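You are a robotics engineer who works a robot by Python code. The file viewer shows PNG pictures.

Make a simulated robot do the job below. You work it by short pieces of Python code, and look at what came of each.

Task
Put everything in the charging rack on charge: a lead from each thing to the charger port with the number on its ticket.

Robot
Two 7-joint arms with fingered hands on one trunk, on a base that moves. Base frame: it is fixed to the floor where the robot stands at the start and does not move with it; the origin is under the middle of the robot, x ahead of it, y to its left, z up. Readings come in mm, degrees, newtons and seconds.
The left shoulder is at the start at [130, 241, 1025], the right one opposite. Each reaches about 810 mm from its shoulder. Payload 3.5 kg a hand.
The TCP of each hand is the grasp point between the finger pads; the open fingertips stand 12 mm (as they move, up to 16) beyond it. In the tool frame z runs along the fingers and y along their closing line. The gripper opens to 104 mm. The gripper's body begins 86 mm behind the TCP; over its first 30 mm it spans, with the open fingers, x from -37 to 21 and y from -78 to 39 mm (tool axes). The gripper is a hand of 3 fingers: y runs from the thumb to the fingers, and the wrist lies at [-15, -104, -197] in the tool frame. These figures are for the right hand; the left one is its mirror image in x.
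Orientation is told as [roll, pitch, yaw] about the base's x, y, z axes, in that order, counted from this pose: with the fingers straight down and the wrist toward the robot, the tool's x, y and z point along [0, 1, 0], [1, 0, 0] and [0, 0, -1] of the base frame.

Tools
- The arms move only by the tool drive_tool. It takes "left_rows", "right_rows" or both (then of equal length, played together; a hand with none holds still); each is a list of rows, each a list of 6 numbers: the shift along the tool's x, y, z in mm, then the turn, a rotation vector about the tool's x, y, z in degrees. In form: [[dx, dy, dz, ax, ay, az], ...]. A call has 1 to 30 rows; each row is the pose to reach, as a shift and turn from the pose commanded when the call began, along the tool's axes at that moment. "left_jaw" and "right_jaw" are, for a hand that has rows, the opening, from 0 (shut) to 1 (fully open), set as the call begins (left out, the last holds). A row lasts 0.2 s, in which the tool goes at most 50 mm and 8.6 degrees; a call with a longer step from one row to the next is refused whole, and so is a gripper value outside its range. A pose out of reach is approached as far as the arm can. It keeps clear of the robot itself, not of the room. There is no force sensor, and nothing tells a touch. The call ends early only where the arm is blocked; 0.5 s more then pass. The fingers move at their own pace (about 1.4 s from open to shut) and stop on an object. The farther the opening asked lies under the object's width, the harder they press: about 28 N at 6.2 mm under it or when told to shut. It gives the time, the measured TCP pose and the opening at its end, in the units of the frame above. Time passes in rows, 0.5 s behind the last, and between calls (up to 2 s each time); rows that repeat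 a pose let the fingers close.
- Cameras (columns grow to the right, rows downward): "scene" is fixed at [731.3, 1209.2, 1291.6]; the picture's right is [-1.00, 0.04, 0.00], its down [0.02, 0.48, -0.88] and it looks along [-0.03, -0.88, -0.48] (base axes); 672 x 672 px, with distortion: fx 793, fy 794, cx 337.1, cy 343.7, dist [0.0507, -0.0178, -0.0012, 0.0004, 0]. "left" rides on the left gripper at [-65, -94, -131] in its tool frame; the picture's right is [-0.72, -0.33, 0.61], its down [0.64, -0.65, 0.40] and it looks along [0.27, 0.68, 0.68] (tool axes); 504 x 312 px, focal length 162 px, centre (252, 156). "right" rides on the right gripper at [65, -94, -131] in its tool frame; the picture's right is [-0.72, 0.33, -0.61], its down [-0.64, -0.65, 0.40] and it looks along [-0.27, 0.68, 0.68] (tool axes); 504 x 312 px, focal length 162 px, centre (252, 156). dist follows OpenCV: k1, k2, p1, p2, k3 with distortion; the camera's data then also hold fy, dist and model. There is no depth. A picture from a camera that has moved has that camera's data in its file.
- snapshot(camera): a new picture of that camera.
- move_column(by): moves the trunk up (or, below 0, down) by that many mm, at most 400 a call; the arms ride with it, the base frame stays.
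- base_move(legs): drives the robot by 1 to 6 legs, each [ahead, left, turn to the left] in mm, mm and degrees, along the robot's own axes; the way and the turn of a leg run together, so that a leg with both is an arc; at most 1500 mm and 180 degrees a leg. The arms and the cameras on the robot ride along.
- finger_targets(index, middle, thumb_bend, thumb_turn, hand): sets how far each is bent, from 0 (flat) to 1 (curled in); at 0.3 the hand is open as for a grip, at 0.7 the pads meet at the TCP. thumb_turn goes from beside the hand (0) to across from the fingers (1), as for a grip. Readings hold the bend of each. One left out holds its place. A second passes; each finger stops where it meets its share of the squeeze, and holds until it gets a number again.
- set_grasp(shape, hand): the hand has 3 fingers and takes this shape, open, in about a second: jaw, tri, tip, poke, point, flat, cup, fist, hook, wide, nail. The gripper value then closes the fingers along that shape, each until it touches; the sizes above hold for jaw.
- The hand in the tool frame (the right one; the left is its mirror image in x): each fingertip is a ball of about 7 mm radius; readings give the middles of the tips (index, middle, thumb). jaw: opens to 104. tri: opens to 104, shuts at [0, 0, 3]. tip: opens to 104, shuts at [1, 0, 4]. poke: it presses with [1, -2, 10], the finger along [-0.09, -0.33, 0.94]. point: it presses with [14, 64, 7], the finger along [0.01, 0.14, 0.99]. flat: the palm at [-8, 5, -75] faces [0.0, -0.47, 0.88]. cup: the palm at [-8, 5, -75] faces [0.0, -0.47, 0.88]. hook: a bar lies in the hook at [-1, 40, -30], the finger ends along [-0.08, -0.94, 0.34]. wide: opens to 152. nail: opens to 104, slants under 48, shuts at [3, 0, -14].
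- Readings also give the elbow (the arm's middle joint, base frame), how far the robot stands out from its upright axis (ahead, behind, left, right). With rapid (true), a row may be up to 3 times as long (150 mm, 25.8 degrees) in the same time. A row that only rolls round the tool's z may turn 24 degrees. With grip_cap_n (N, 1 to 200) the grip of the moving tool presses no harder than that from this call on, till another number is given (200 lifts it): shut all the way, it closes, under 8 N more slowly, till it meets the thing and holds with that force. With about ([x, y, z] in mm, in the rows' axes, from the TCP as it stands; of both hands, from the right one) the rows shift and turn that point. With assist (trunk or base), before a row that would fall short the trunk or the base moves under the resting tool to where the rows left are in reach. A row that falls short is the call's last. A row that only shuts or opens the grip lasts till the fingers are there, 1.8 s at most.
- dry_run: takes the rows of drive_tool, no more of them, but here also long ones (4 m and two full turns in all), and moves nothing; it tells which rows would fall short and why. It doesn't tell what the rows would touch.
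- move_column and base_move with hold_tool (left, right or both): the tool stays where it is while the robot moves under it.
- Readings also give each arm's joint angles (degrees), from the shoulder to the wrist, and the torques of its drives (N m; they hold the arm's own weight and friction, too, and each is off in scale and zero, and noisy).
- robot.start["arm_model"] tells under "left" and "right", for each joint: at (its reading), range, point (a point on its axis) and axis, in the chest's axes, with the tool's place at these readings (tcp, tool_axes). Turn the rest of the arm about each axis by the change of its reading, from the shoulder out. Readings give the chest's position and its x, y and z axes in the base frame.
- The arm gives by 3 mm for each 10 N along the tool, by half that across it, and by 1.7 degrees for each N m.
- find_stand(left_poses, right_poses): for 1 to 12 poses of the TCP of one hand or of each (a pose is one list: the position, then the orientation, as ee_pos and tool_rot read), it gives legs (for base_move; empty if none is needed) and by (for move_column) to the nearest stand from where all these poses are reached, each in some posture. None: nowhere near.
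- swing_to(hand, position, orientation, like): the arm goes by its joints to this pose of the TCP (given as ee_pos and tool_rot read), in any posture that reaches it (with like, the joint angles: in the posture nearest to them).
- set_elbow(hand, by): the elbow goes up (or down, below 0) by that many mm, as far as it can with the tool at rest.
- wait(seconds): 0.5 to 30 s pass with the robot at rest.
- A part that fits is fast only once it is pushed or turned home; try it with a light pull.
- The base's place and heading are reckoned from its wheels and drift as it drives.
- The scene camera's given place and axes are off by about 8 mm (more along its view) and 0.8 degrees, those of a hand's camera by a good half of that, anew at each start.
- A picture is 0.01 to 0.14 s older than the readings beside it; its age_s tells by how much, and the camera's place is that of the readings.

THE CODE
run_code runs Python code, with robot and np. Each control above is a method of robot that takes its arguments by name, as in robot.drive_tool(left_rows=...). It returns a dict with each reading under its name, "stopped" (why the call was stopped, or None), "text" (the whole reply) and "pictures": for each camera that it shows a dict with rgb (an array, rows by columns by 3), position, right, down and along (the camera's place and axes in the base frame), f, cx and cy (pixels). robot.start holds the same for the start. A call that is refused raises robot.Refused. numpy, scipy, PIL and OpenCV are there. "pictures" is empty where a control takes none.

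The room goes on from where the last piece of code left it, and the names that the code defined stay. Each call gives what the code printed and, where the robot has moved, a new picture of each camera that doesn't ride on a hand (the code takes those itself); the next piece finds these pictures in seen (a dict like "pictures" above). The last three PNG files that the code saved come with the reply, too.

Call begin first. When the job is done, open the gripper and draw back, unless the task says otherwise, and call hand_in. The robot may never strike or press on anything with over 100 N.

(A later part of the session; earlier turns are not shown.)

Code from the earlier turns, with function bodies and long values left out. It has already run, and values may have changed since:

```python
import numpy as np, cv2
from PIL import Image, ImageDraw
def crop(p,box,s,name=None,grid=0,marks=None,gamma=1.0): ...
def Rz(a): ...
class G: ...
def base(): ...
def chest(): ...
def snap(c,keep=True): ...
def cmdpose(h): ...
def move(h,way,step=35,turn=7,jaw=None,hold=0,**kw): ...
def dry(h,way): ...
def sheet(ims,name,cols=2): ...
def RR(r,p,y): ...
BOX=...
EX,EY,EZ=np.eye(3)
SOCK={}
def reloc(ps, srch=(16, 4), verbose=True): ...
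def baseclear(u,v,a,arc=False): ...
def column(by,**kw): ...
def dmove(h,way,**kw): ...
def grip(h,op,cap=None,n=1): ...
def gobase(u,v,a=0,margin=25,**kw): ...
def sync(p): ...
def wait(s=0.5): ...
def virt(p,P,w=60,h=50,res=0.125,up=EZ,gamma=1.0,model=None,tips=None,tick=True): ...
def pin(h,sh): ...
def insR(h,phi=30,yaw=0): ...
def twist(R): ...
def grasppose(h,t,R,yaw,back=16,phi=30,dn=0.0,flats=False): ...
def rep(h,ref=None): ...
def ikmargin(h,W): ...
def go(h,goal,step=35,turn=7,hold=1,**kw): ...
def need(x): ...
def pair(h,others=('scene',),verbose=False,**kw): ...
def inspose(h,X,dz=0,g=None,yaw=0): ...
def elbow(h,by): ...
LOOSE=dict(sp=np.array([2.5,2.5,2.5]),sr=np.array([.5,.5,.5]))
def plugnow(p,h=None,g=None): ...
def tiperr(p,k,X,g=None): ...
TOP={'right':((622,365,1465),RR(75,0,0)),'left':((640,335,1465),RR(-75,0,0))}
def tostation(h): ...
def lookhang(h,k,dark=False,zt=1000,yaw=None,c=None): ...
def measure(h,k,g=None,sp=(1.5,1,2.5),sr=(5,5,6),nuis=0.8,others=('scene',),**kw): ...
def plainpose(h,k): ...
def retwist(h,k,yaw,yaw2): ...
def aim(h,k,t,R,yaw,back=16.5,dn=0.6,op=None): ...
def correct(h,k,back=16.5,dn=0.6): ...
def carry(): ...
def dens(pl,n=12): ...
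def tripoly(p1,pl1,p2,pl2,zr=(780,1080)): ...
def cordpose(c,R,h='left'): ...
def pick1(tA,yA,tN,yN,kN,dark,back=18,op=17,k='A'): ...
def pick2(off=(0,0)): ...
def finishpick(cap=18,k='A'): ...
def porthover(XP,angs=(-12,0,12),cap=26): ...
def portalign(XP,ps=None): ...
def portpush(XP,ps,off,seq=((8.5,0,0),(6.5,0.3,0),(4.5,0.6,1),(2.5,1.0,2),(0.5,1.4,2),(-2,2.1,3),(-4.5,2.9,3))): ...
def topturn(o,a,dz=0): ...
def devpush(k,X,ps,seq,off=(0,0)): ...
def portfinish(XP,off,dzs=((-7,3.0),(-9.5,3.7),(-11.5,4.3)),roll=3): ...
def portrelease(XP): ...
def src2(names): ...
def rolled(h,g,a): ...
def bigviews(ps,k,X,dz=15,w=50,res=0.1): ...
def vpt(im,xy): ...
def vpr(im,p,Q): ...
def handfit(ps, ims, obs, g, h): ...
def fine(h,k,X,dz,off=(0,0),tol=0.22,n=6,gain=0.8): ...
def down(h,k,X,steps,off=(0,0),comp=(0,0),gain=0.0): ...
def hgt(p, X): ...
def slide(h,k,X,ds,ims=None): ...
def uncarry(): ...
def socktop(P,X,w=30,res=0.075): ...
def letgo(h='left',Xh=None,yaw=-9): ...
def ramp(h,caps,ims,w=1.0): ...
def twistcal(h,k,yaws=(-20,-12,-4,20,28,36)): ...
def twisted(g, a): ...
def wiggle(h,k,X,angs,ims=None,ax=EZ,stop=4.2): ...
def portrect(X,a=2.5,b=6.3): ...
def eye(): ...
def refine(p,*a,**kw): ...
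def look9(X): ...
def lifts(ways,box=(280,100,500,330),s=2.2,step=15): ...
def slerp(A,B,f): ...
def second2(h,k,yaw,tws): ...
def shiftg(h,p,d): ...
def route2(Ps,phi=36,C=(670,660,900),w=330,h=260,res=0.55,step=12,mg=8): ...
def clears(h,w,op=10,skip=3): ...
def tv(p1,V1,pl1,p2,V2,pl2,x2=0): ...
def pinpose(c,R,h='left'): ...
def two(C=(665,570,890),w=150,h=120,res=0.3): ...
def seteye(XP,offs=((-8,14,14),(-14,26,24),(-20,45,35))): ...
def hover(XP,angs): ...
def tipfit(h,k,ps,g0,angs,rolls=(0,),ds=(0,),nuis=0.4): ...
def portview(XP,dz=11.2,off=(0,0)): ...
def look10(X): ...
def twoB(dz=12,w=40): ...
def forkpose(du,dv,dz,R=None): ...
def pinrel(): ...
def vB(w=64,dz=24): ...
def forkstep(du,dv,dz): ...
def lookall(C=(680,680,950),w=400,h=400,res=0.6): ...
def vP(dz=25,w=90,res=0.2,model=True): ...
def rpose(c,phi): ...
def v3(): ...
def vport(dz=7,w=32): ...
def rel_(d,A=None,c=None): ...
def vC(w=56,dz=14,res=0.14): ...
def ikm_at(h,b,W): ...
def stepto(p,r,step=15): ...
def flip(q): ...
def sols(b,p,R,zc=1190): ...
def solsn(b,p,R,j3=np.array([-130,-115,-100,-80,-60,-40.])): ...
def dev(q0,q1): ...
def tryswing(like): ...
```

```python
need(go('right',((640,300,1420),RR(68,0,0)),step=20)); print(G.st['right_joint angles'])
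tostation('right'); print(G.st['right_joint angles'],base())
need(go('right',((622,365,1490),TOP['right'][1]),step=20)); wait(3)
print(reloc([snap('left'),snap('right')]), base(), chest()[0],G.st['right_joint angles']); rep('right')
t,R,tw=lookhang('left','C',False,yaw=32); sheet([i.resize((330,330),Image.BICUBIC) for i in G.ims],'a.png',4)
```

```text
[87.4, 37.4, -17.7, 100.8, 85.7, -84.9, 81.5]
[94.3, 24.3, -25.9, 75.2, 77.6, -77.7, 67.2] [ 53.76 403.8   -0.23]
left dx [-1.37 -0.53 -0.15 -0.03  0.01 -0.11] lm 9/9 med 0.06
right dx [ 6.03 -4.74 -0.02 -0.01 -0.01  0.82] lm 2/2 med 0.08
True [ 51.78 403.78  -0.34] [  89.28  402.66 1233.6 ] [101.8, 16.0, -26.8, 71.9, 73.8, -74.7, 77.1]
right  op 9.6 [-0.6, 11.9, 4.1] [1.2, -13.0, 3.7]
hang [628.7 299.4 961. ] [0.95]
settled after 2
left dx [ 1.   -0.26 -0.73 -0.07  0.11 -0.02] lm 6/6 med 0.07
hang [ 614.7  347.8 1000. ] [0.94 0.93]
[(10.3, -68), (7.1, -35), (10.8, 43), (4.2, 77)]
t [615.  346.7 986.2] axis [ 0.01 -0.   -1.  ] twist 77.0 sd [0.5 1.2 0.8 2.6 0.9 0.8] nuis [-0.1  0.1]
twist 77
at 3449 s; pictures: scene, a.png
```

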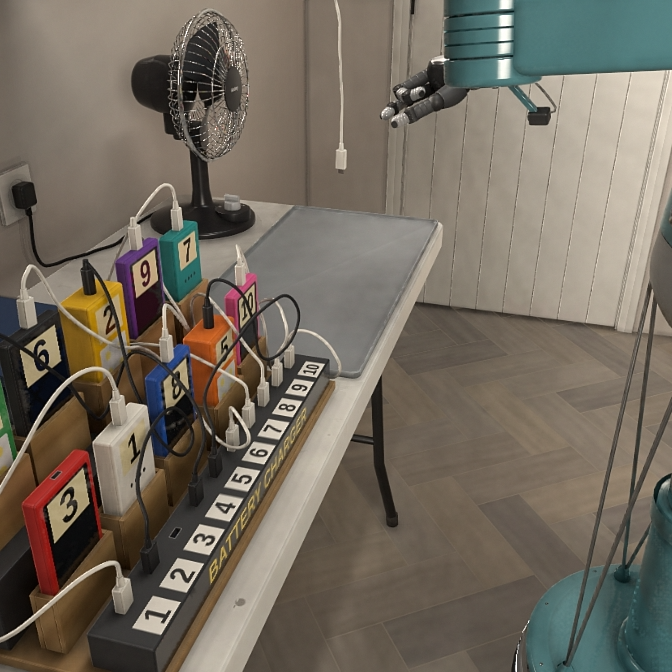

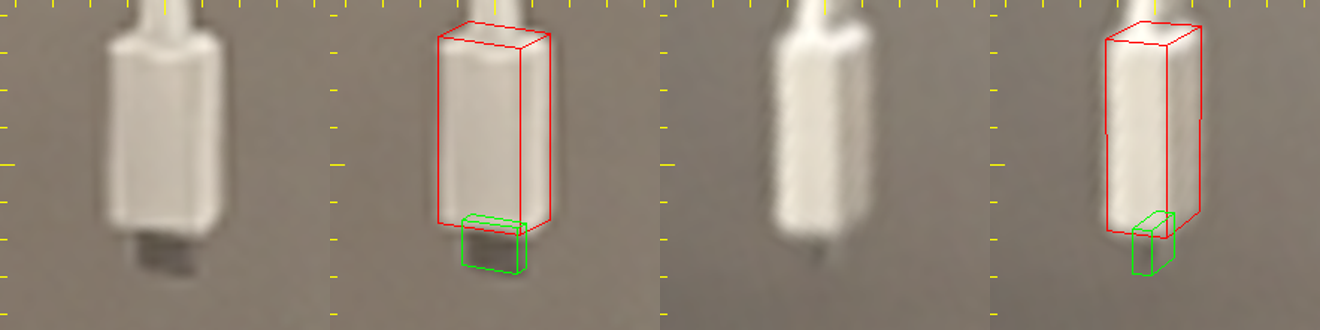

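```python
r=second2('left','C',-10,(77,-103+180)); print(r); sheet([i.resize((330,330),Image.BICUBIC) for i in G.ims],'a.png',4); print(G.hang[0].round(1),twist(G.hang[1]))
```

```text
6.7 79
6.7 79
t [614.9 346.4 987.2] axis [ 0.01 -0.   -1.  ] twist 79
(array([614.88, 346.4 , 987.24]), array([[ 0.01,  0.98, -0.2 ],
       [-0.  , -0.2 , -0.98],
       [-1.  ,  0.01,  0.  ]]), np.float64(78.7526328845623))
[614.9 346.4 987.2] 78.7526328845623
at 3452 s; pictures: scene, a.png
```

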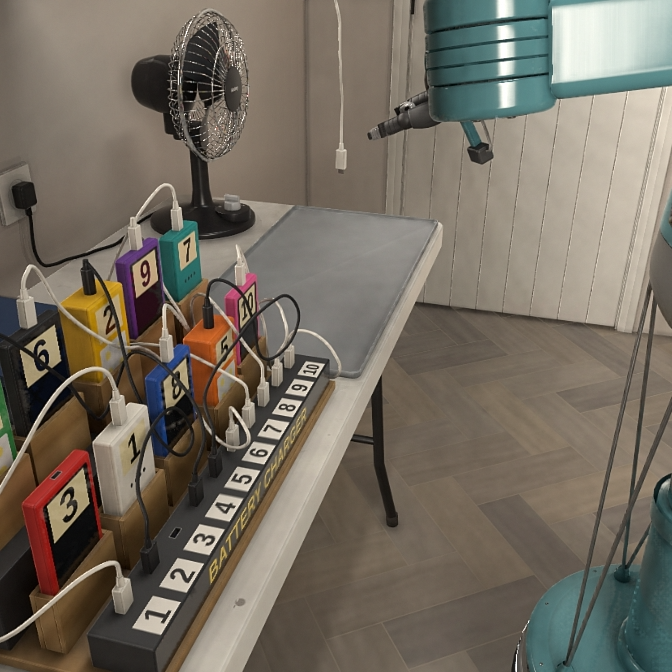

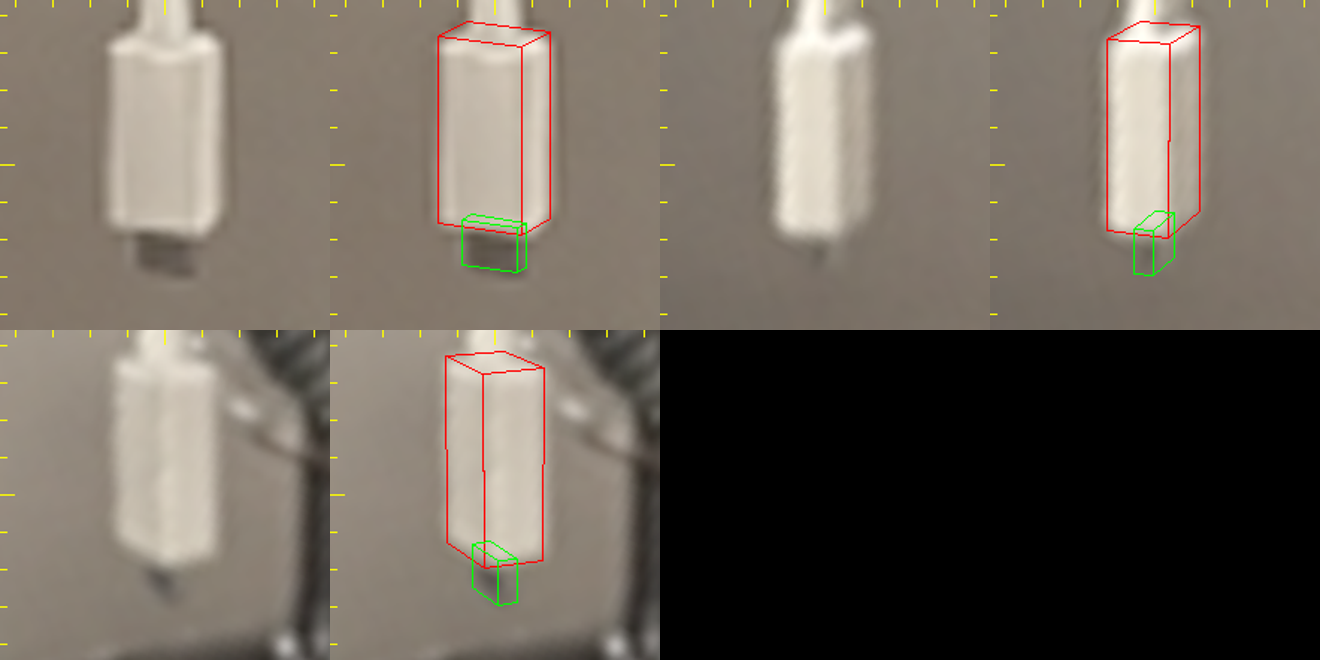

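```python
c=retwist('left','C',-11,-66); ims=G.ims; wait(2)
t,R,tw=lookhang('left','C',False,yaw=10,c=c); sheet(ims+[i.resize((330,330),Image.BICUBIC) for i in G.ims],'a.png',3)
```

```text
left  op 1.8 [-1.3, 11.2, 5.8] [0.0, -8.7, 2.4]
settled after 2
left no landmarks
hang [ 614.7  347.4 1000.2] [0.95 0.93]
[(8.5, -57), (7.1, -22), (6.5, 57), (6.5, 59)]
t [615.6 347.4 987.5] axis [ 0.    0.01 -1.  ] twist 56.6 sd [0.6 1.  1.2 2.5 0.9 1.6] nuis [-0.4 -1.3]
twist 57
at 3472 s; pictures: scene, a.png
```

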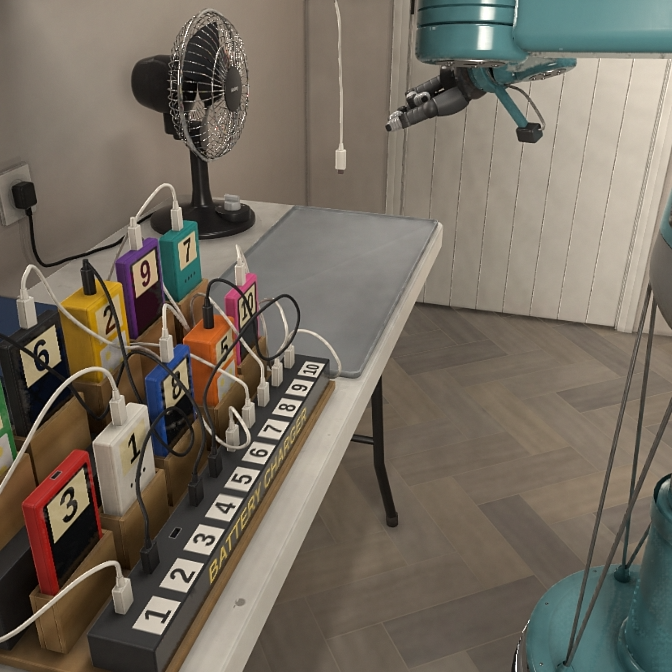

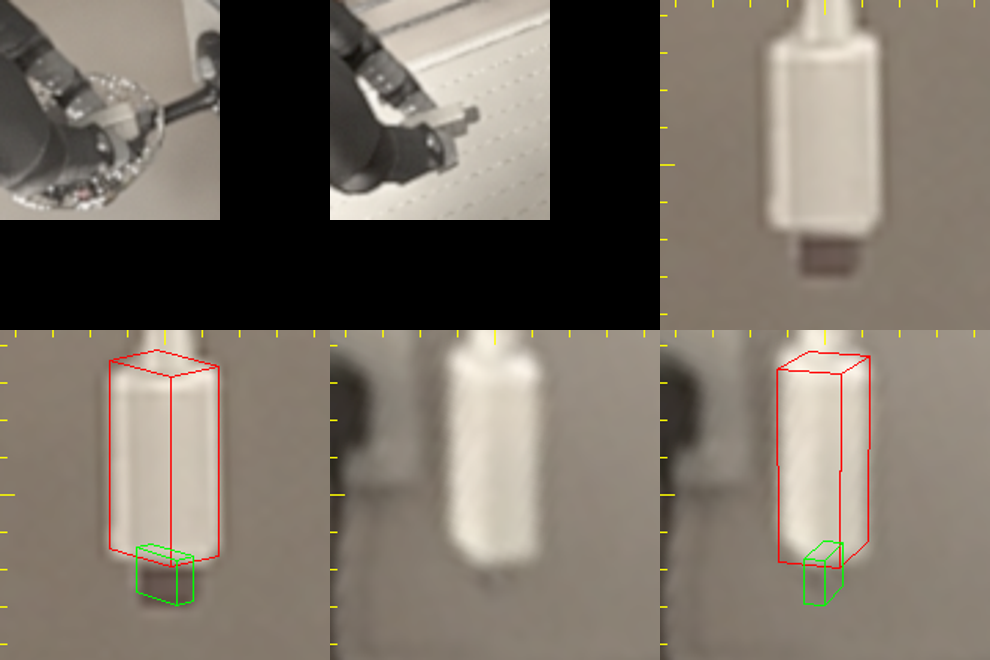

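```python
t,R,tw=second2('left','C',40,(20,40,57,75,90,-60,-22)); sheet([i.resize((330,330),Image.BICUBIC) for i in G.ims],'a.png',4)
```

```text
19.8 25
12.9 57
12.5 61
8.3 85
8.4 86
13.6 -58
13.2 -22
t [614.8 348.1 986.5] axis [ 0.01  0.02 -1.  ] twist 85
at 3475 s; pictures: scene, a.png
```

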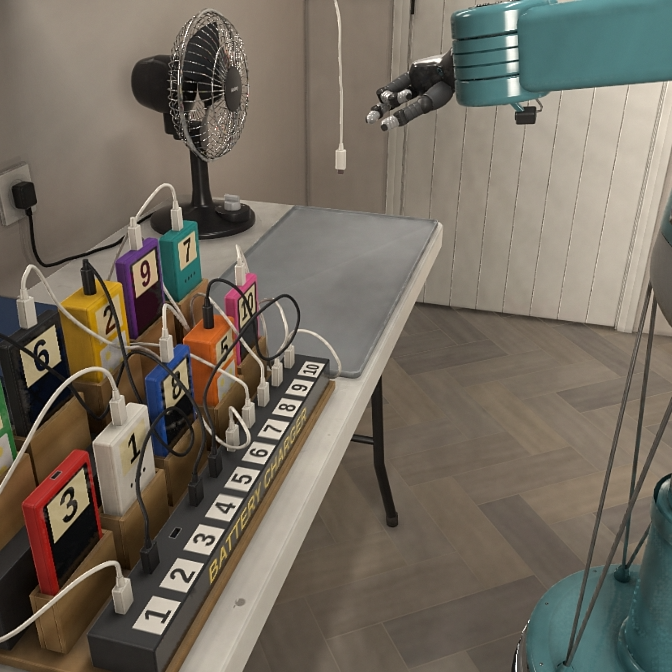

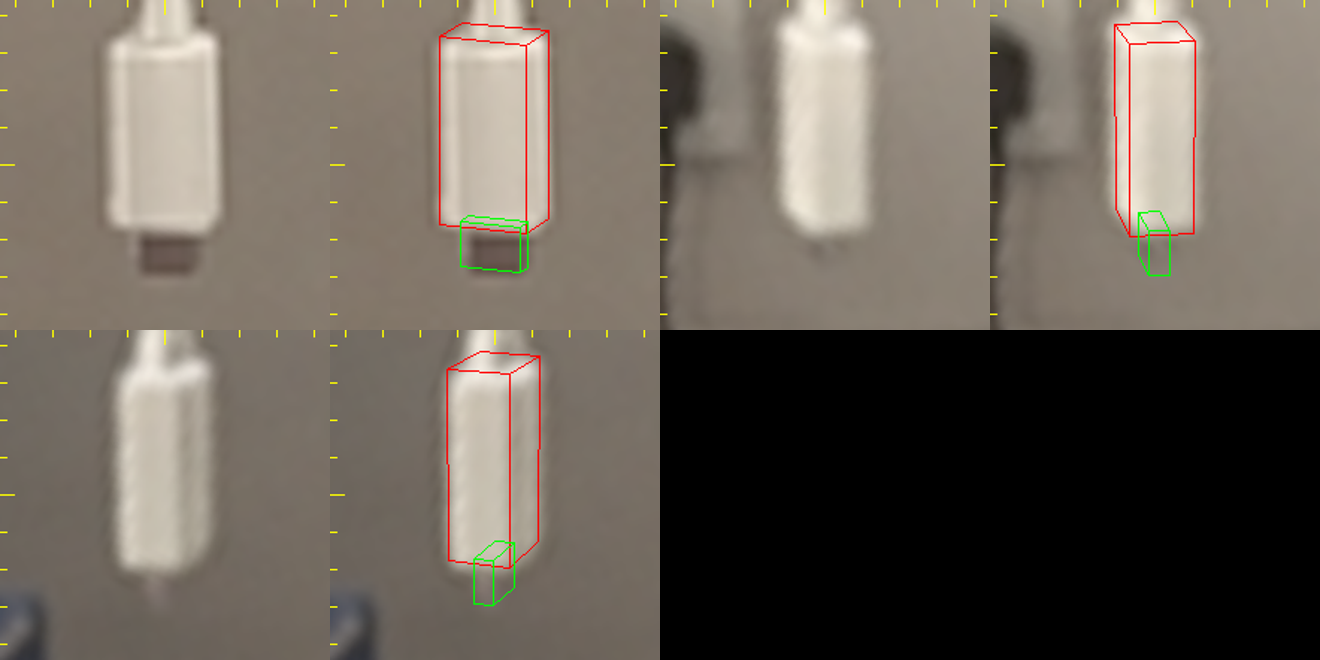

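```python
h='left'; t,R=G.hang; yaw,yaw2=-5,-66
pg,Rg,n=grasppose(h,t,R,yaw,back=15,phi=30,dn=0.5,flats=True); c=t-R[:,0]*15
R2_=insR(h,30,yaw2); p2=c-R2_@pin(h,'tip')+[0,0,2]; print(dry(h,[(pg+n*42,Rg),(pg,Rg),(p2,R2_)])[:80])
ims=[]
def sv(): ims.append(virt(snap('scene'),c+[0,0,-3],50,50,0.16,gamma=0.9))
need(move(h,[(pg+n*42,Rg)],step=20)); need(move(h,[(pg,Rg)],step=10,hold=2)); sv()
grip(h,0,cap=4,n=8); rep(h); sv()
need(move(h,[(p2,R2_)],step=10,turn=5,hold=3)); rep(h); sv(); wait(2); sv()
grip(h,30,cap=200,n=3); sv(); wait(1); sv(); wait(2); sv()
sheet(ims,'a.png',4)
```

```text
every row is in reach
left  op 4.0 [-1.2, 9.1, 4.2] [0.0, -10.9, 2.9]
left  op 4.7 [-1.8, 8.2, 4.3] [-1.3, -11.9, 2.7]
at 3492 s; pictures: scene, a.png
```

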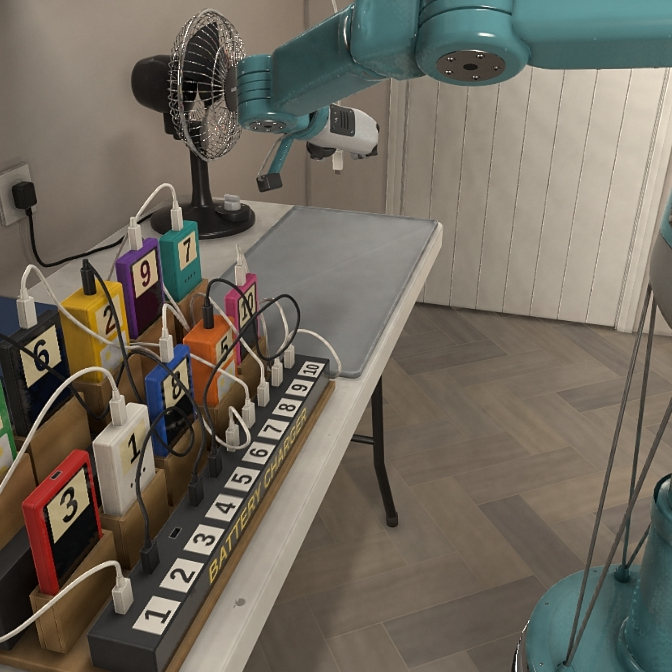

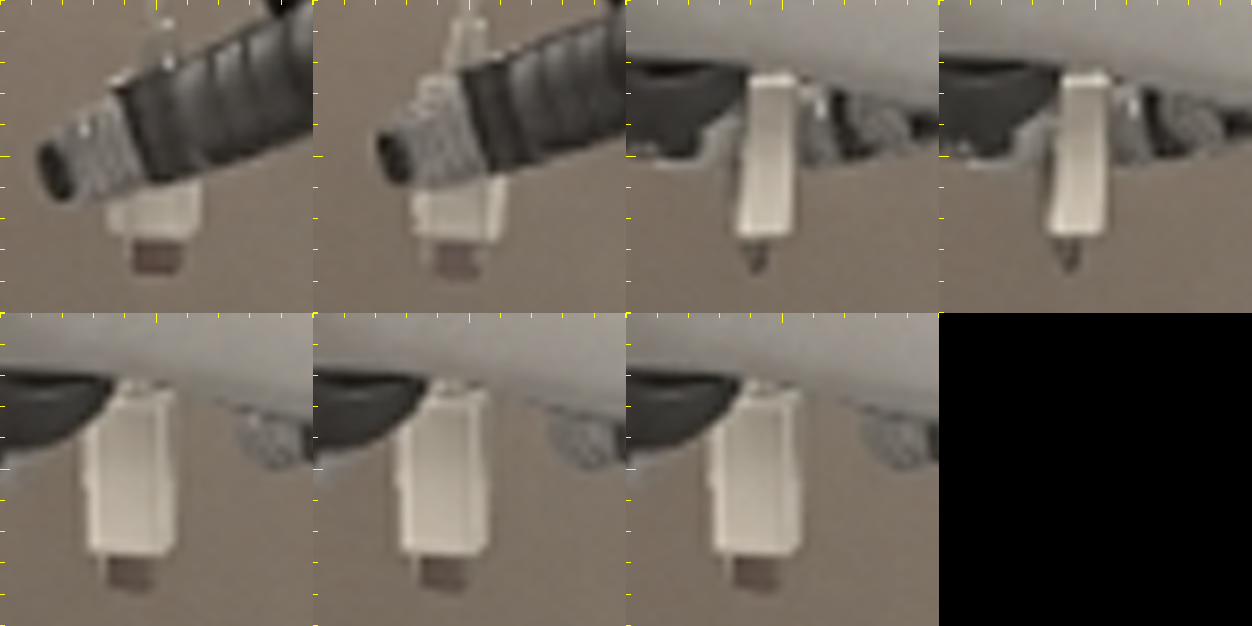

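```python
n2=-Rz(yaw2)@EX; need(move(h,[(p2+n2*30+[0,0,5],R2_),(p2+n2*70+[0,0,40],R2_)],step=15))
src2(['topturn'])
pr_,Rr_=cmdpose('right'); tg,Rg_=G.g['right']; cA=pr_+Rr_@(tg-Rg_[:,0]*35)
for a_ in (-40,-60,40,60):
    w=(cA+Rz(a_)@(pr_-cA),Rz(a_)@Rr_); print(a_,ikmargin('right',[w]).round(),dry('right',w)[:60])
```

```text
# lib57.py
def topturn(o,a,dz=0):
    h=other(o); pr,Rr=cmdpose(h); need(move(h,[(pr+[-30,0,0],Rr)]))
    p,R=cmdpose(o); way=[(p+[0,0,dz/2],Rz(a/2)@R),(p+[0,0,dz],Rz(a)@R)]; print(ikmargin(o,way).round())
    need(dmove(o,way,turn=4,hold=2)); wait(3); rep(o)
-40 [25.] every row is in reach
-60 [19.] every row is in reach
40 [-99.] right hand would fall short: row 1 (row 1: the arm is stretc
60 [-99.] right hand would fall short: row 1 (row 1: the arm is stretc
at 3494 s; pictures: scene
```

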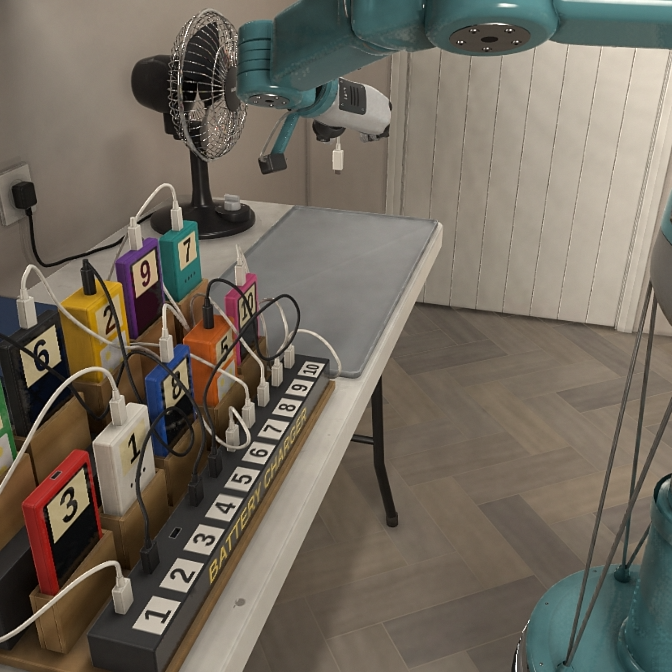

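```python
ims=[]; sv()
w=[(cA+Rz(a_)@(pr_-cA),Rz(a_)@Rr_) for a_ in (-27,-55)]; need(dmove('right',w,turn=4,hold=2)); wait(3); sv(); rep('right')
t,R,tw=lookhang('left','C',False,yaw=10); t,R,tw=second2('left','C',35,(0,20,40,60,80,-60,-30))
sheet(ims+[i.resize((313,313),Image.BICUBIC) for i in G.ims],'a.png',4)
```

```text
right  op 9.9 [0.8, 12.5, 4.1] [2.1, -15.2, 2.3]
hang [633.3 296.9 982.5] [0.76]
settled after 2
left no landmarks
hang [ 609.1  356.8 1002. ] [0.92 0.76]
[(12.2, -70), (16.4, -28), (6.6, 36), (12.2, 48)]
t [611.7 355.2 987.8] axis [ 0.04 -0.01 -1.  ] twist 35.8 sd [0.5 0.9 1.3 2.2 0.8 1.2] nuis [ 0.1 -1.4]
twist 36
23.9 7
10.4 36
10.7 38
10.9 40
29.9 81
18.2 -66
20.9 -52
t [610.8 356.3 986.3] axis [ 0.03  0.01 -1.  ] twist 36
at 3509 s; pictures: scene, a.png
```

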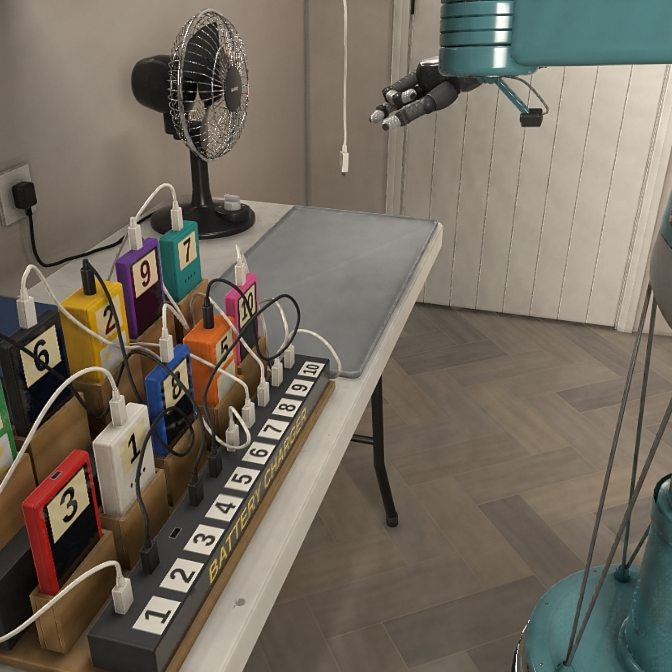

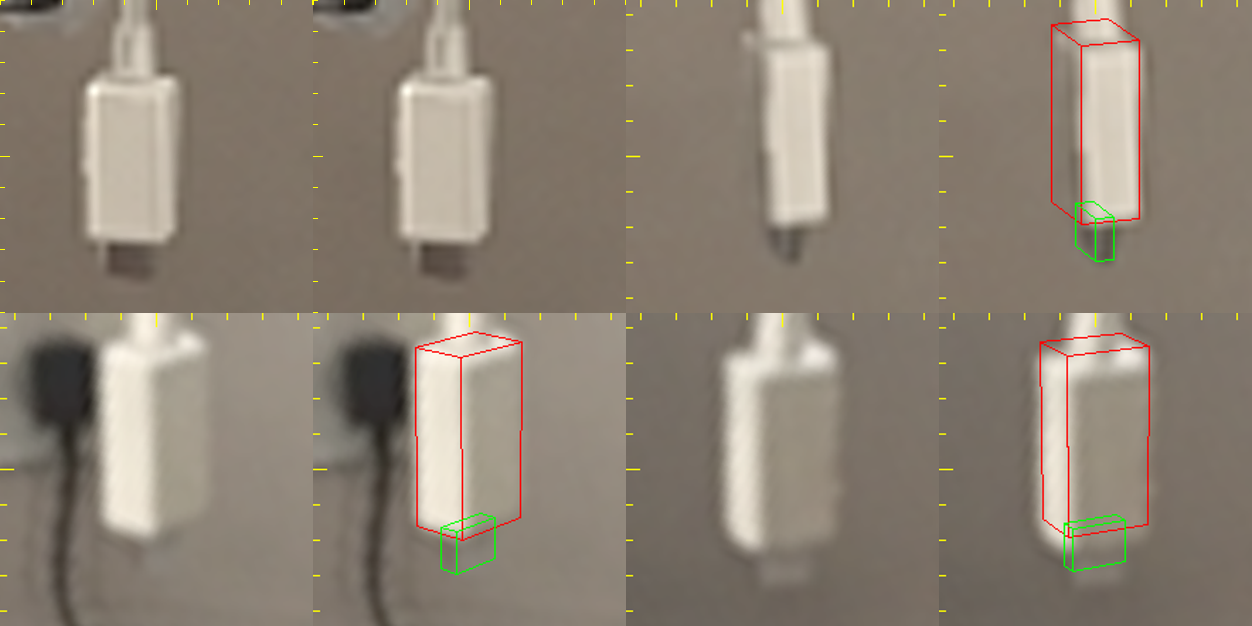

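```python
g=aim('left','C',t,R,tw,back=14.5,dn=0.7); sheet([i.resize((400,400),Image.BICUBIC) for i in G.ims],'a.png',3)
```

```text
fit C dx [ 1.2 -0.4  1.7 -1.5 -0.2  0.6 -0.7 -0.4] sd [0.49 0.68 1.01 3.3  2.57 2.48] [0.067, 0.107]
left pinch(back,w,n) [15.7  0.6 -0.9] rot(tw,pitch,yaw) [-1.5 -0.2  0.6] tip [-21.1  -0.7  15. ]
at 3512 s; pictures: scene, a.png
```

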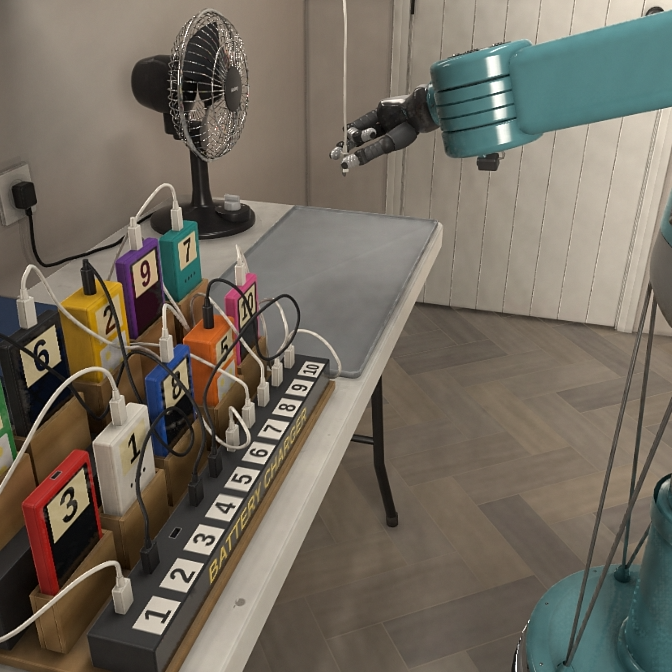

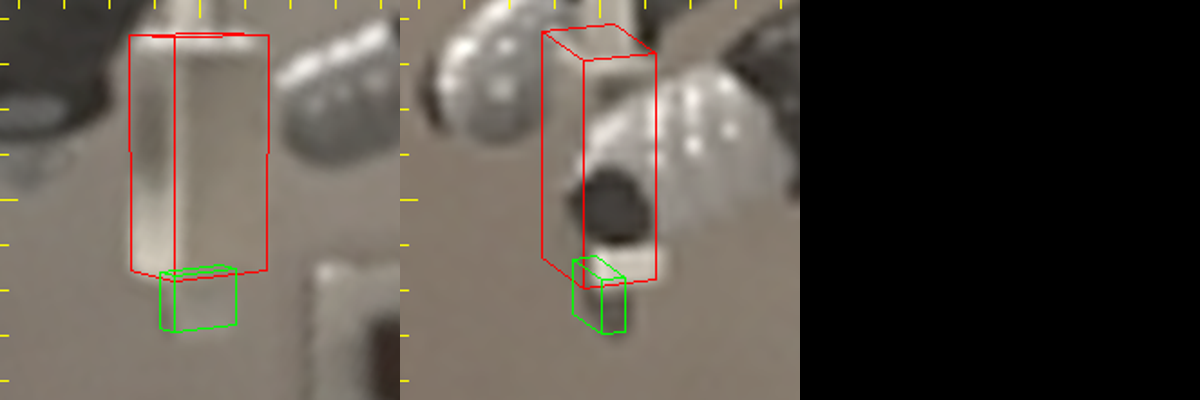

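```python
correct('left','C',back=14.5,dn=0.7); ims=G.ims[2:]; ims2=[]; ramp('left',[6,8],ims2); sheet([i.resize((330,330),Image.BICUBIC) for i in ims+ims2],'a.png',4)
```

```text
shift [-1.6 -0.5 -1.2]
left  op 4.0 [-0.9, 8.7, 5.2] [0.4, -13.5, 3.6]
fit C dx [ 0.4 -0.1 -0.6 -2.6  0.3 -1.8] sd [0.76 0.66 1.37 4.71 3.84 5.52] [0.03]
left pinch(back,w,n) [14.9 -0.5  1.2] rot(tw,pitch,yaw) [-2.6  0.3 -1.8] tip [-19.3  -2.4  16.7]
6 op 4.0 [-0.9, 8.7, 5.2] [0.4, -13.5, 3.6] [0.66, 1.0, 0.66, 1.0]
8 op 4.8 [-1.5, 9.1, 5.5] [0.4, -13.5, 3.6] [0.66, 1.0, 0.65, 1.0]
at 3519 s; pictures: scene, a.png
```

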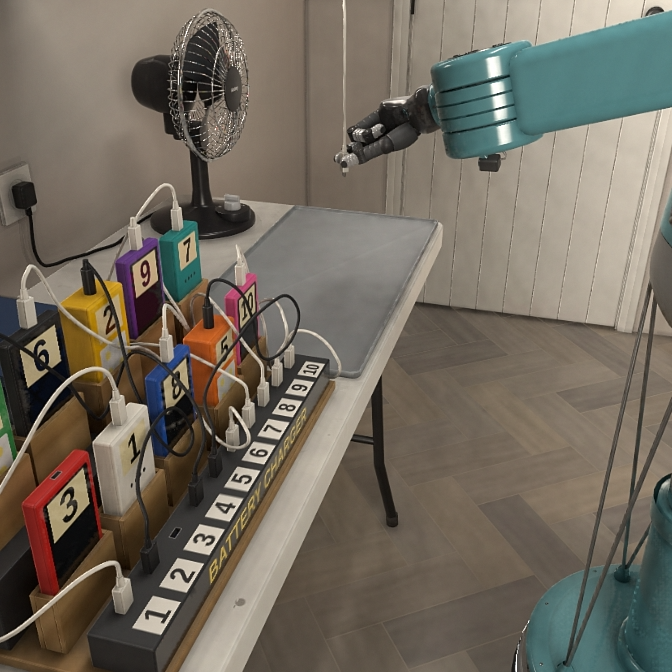

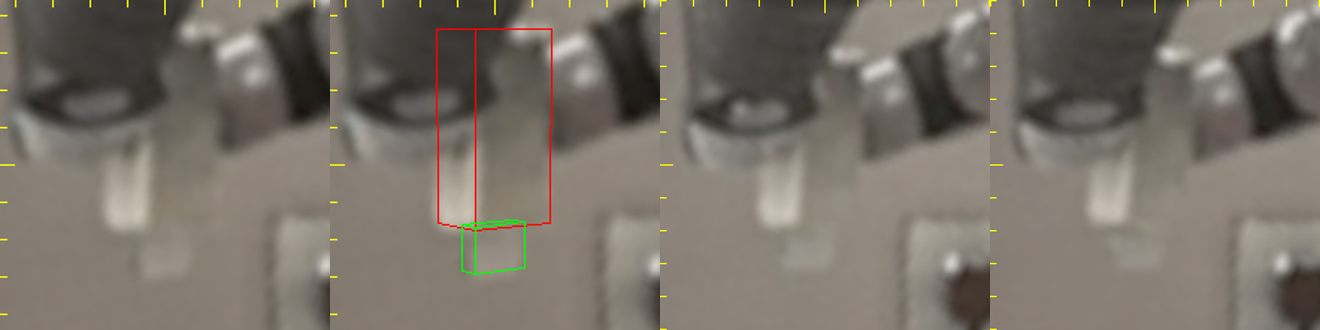

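```python
plainpose('left','C')
need(dmove('right',[(cA+Rz(-27)@(pr_-cA)-[0,0,10],Rz(-27)@Rr_),(pr_-[0,0,20],Rr_)],turn=4,hold=2)); rep('left')
G.ims=[]; ps=measure('left','C'); sheet([i.resize((400,400),Image.BICUBIC) for i in G.ims],'a.png',4)
```

```text
left  op 4.1 [-1.5, 9.1, 5.5] [0.4, -13.5, 3.6]
fit C dx [-0.2 -0.5  0.4  0.   0.9  0.5 -0.3 -0.2] sd [0.54 0.75 0.89 4.45 1.98 4.03] [0.048, 0.091]
left pinch(back,w,n) [14.8  0.4  0.5] rot(tw,pitch,yaw) [-2.5  1.2 -1.4] tip [-19.3  -2.8  16.3]
at 3524 s; pictures: scene, a.png
```

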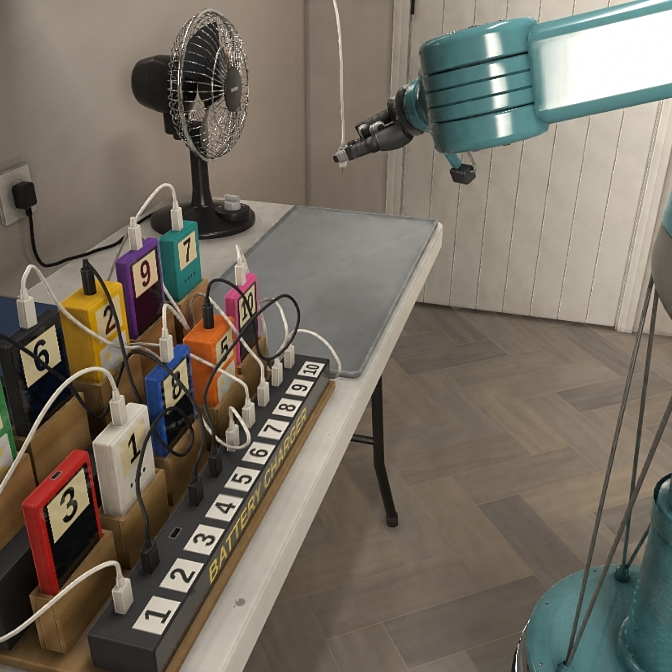

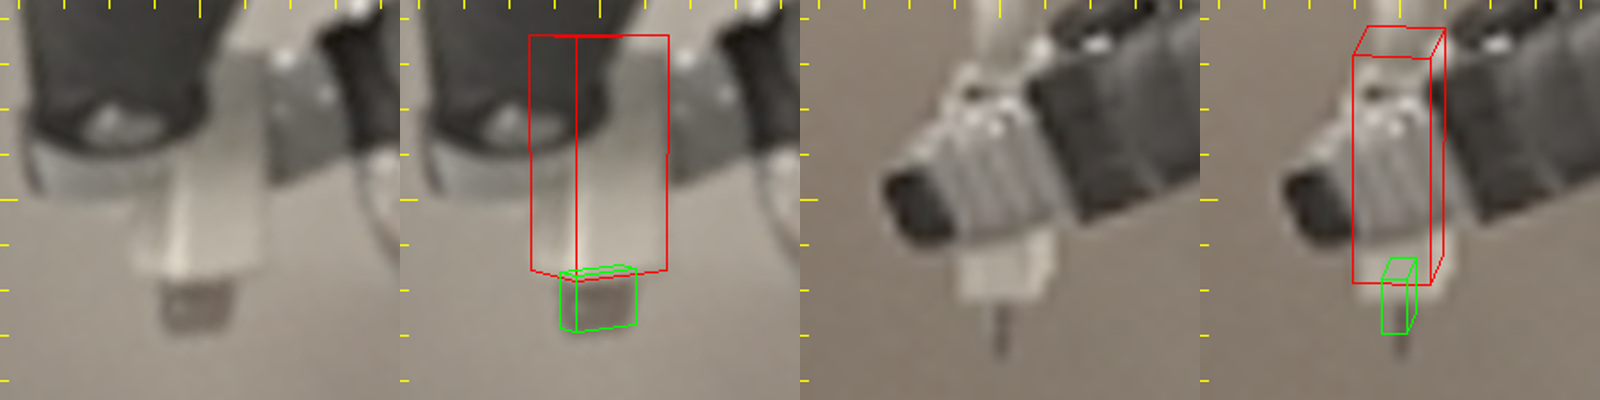

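```python
X=SOCK[3].copy()
carry(); S=snap('scene'); crop(S,(220,0,460,200),4).save('a.png')
```

```text
left  op 4.1 [-1.0, 8.7, 4.9] [-0.9, -14.7, 3.7]
right  op 10.2 [0.8, 11.8, 3.8] [1.0, -12.9, 3.4]
at 3540 s; pictures: scene, a.png
```

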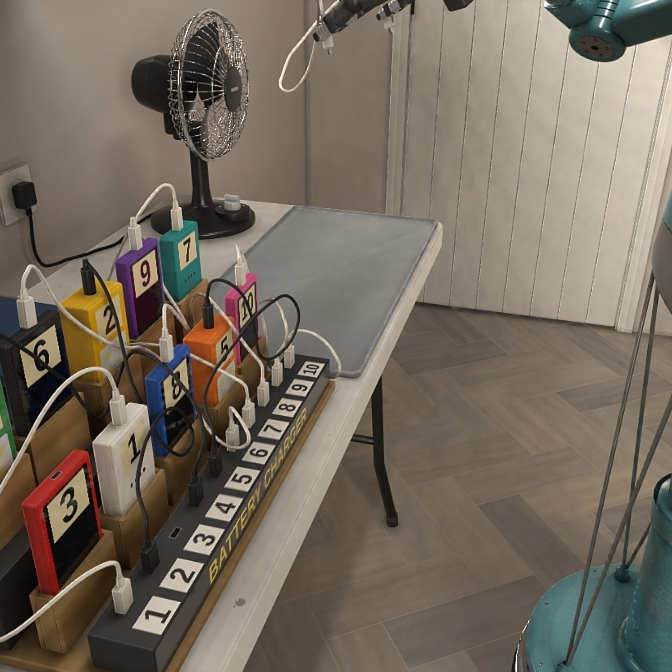

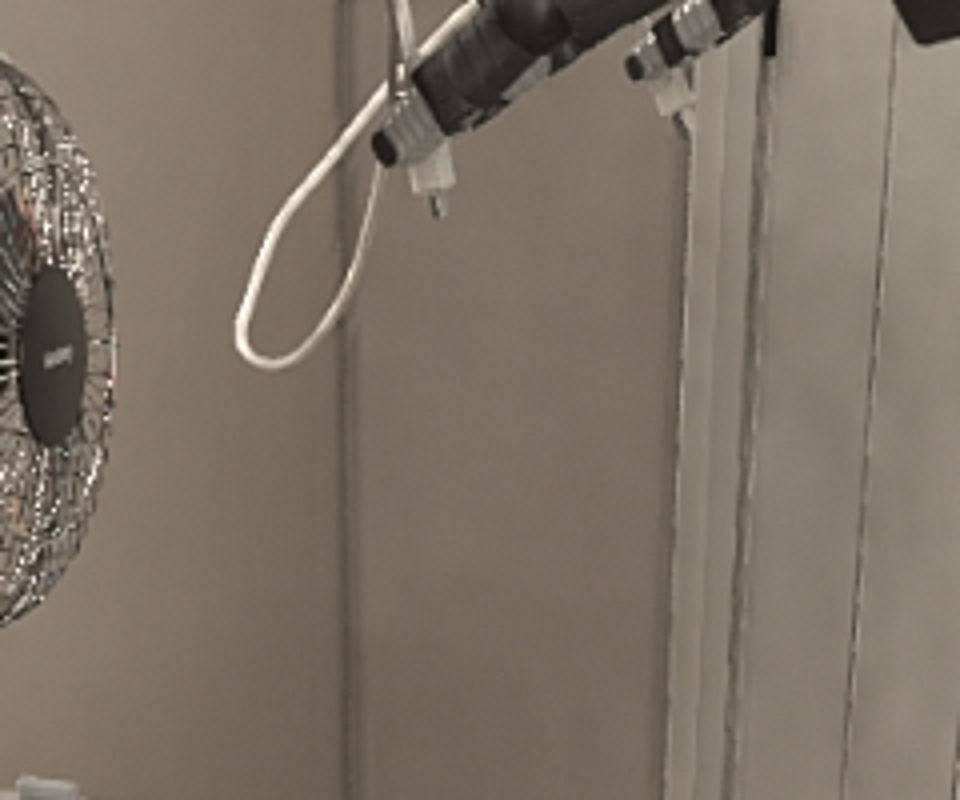

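```python
need(gobase(50,X[1]-170,0)); column(-45,hold_tool='both')
print(reloc([snap('left'),snap('right')]), base(), chest()[0]); rep('left'); rep('right')
BOX['plug1']=((665,848,890),(686,870,960))
need(go('right',((575,X[1]-285,1100),insR('right',38,0)),step=20))
p_,R_=inspose('left',X+[-10,0,0],90); print(p_.round(),clears('left',(p_,R_)))
need(go('left',(p_,R_),step=20,margin=12)); print(G.st['left_joint angles']); rep('left')
```

```text
left dx [ 1.77 -1.14 -1.54  0.09  0.02  0.07] lm 14/15 med 0.07
right dx [-0.4   1.09  0.38 -0.01 -0.15 -0.3 ] lm 17/18 med 0.22
True [ 46.05 788.79  -0.38] [  94.1   788.44 1203.3 ]
left  op 4.1 [-1.0, 8.7, 4.9] [-0.6, -14.1, 3.5]
right  op 10.2 [0.8, 11.8, 3.8] [1.0, -12.9, 3.4]
[ 661.  954. 1009.] {}
[99.2, 54.3, -107.3, 104.9, 49.7, -9.9, -29.4]
left  op 3.0 [-1.0, 8.7, 4.9] [0.7, -12.8, 2.0]
at 3550 s; pictures: scene
```

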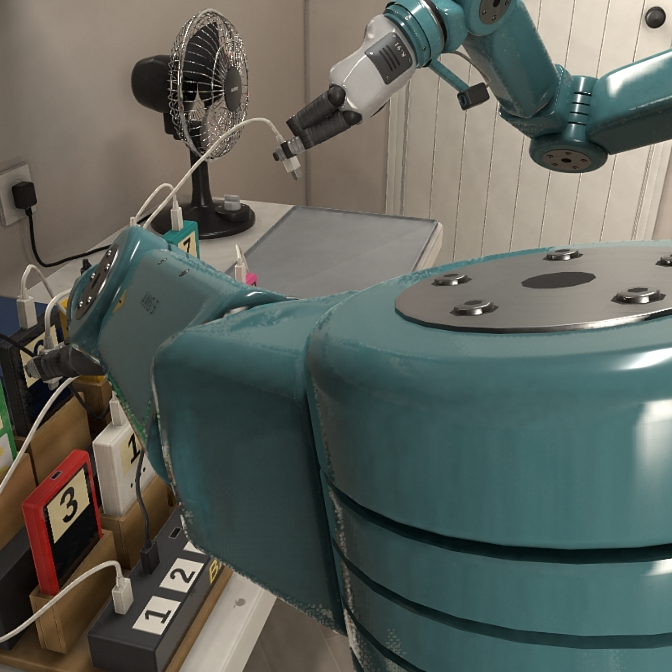

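```python
elbow('left',-70); print(G.st['left_joint angles'])
ps=pair('left',('scene','right'),**LOOSE); print([p.get('nlm') for p in ps])
sheet([virt(ps[0],(700,880,980),330,260,0.45,gamma=0.7),virt(ps[2],(680,860,1000),380,300,0.52,gamma=0.7)],'a.png')
```

```text
[77.4, 55.2, -78.1, 105.3, 66.2, -22.4, -56.1]
[16, None, 20]
at 3552 s; pictures: scene, a.png
```

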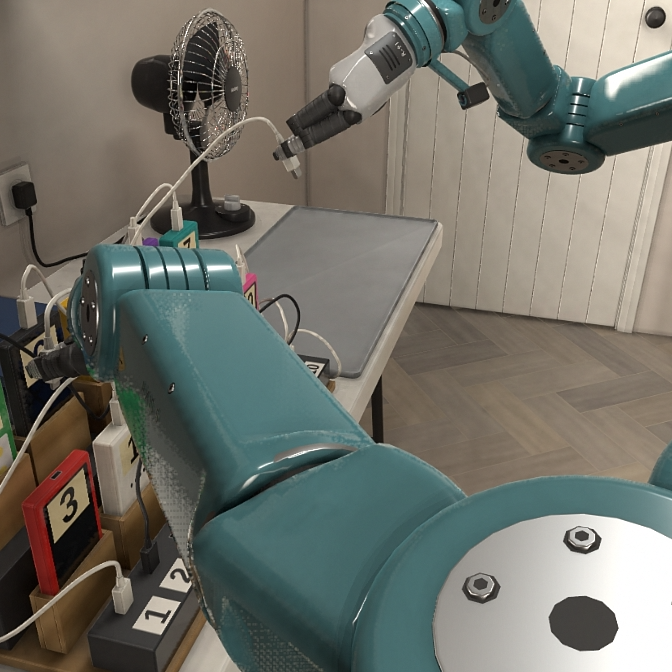

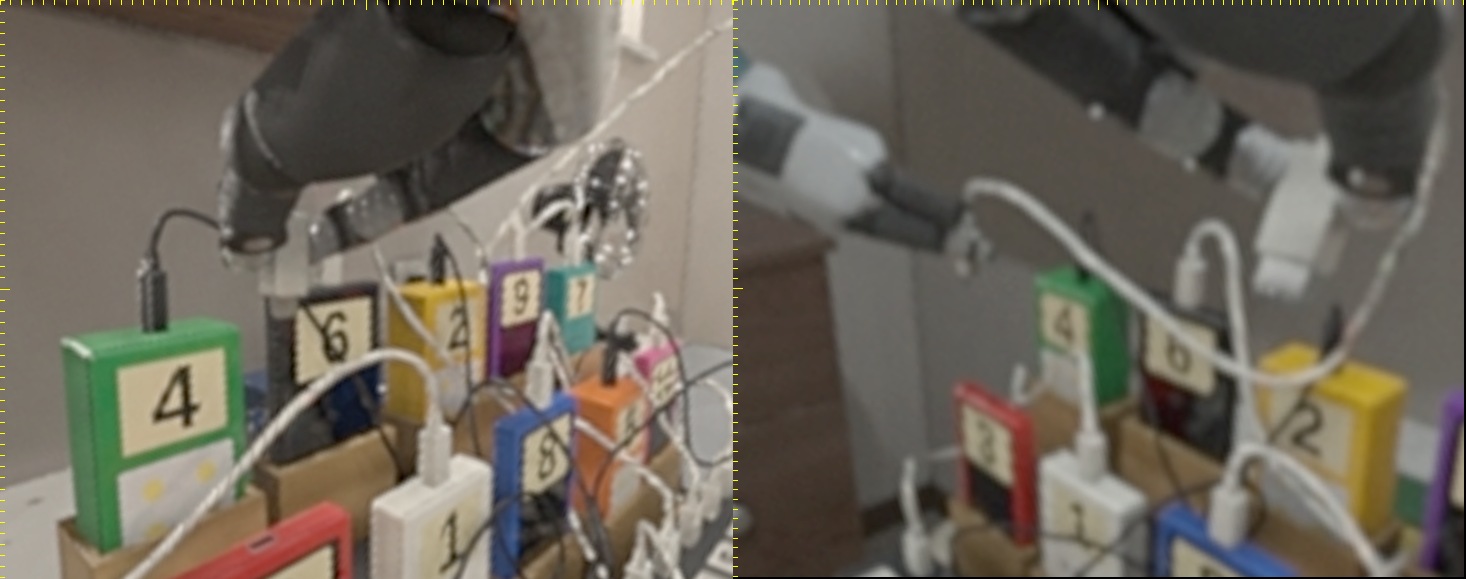

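```python
sync(ps[0]); need(move('left',[inspose('left',X+[-3,0,0],50),inspose('left',X,20)],step=8,hold=2)); print(G.st['left_joint angles']); rep('left')
def twoC(dz=17,w=50):
    ps=pair('left',('scene',),**LOOSE); t_,R_=plugnow(ps[0]); print('err',*[x.round(1) for x in tiperr(ps[0],'C',X)],ps[0].get('nlm'))
    V=[virt(p,X+[0,0,dz],w,w,w/500,gamma=0.7) for p in ps]; M=[virt(p,X+[0,0,dz],w,w,w/500,gamma=0.7,model=('C',t_,R_),tips=[(X+[0,j*4.2,0],0.3) for j in (-1,0,1)]) for p in ps]
    sheet([V[0],M[0],V[1],M[1]],'a.png',2)
    for p,v in zip(ps,V): print([vpr(v,p,t_+R_[:,0]*s).round() for s in (-26,0,6.3)],vpr(v,p,X).round())
    return ps,V
ps,V=twoC(22,60)
```

```text
[72.3, 51.5, -82.4, 96.7, 67.9, -13.2, -63.4]
left  op 4.3 [-1.0, 8.7, 4.9] [0.1, -13.3, 2.7]
err [ 1.3  0.4 13.4] [ 0.2  0.2 -0.1] 16
[array([241.,  50.]), array([241., 267.]), array([241., 319.])] [250. 428.]
[array([239.,  80.]), array([240., 263.]), array([240., 306.])] [250. 399.]
at 3554 s; pictures: scene, a.png
```

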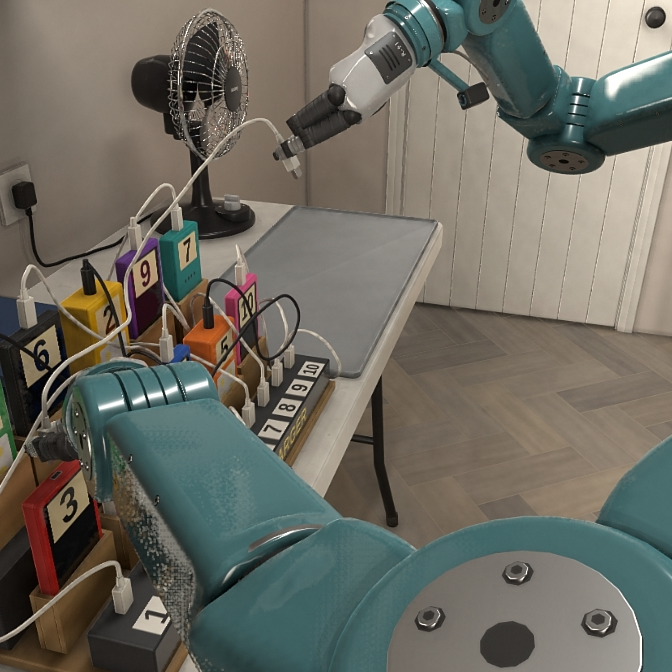

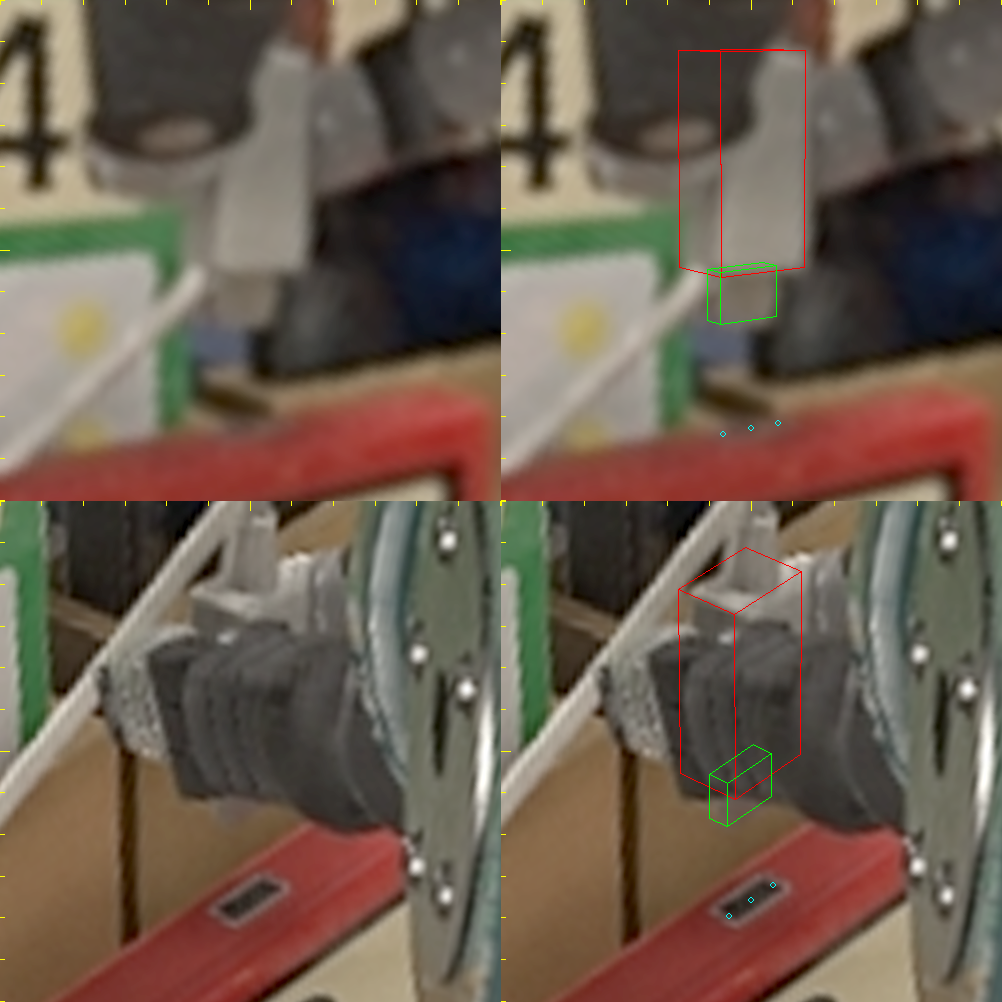

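```python
w=inspose('left',X+[-25,0,0],85,yaw=38); print(clears('left',w),dry('left',[inspose('left',X,60),w])[:60])
need(move('left',[inspose('left',X,60),w],step=10,turn=4,hold=2)); rep('left'); print(G.st['left_joint angles'])
G.ims=[]; g_old=G.g['left']; ps=measure('left','C',**LOOSE); print(ps[0].get('nlm')); sheet([i.resize((400,400),Image.BICUBIC) for i in G.ims],'a.png',4)
```

```text
{} every row is in reach
left  op 4.3 [-1.0, 8.7, 4.9] [0.1, -13.3, 2.7]
[57.9, 35.9, -57.7, 115.5, 6.5, -71.4, -8.4]
fit C dx [ 0.3  1.8 -2.2 -0.1 -0.1 -0.   0.4  0.1] sd [0.52 0.74 0.75 0.48 0.36 0.49] [0.06, 0.308]
left pinch(back,w,n) [15.1 -1.5  2.8] rot(tw,pitch,yaw) [-2.6  1.1 -1.4] tip [-18.4  -1.2  18.4]
9
at 3558 s; pictures: scene, a.png
```

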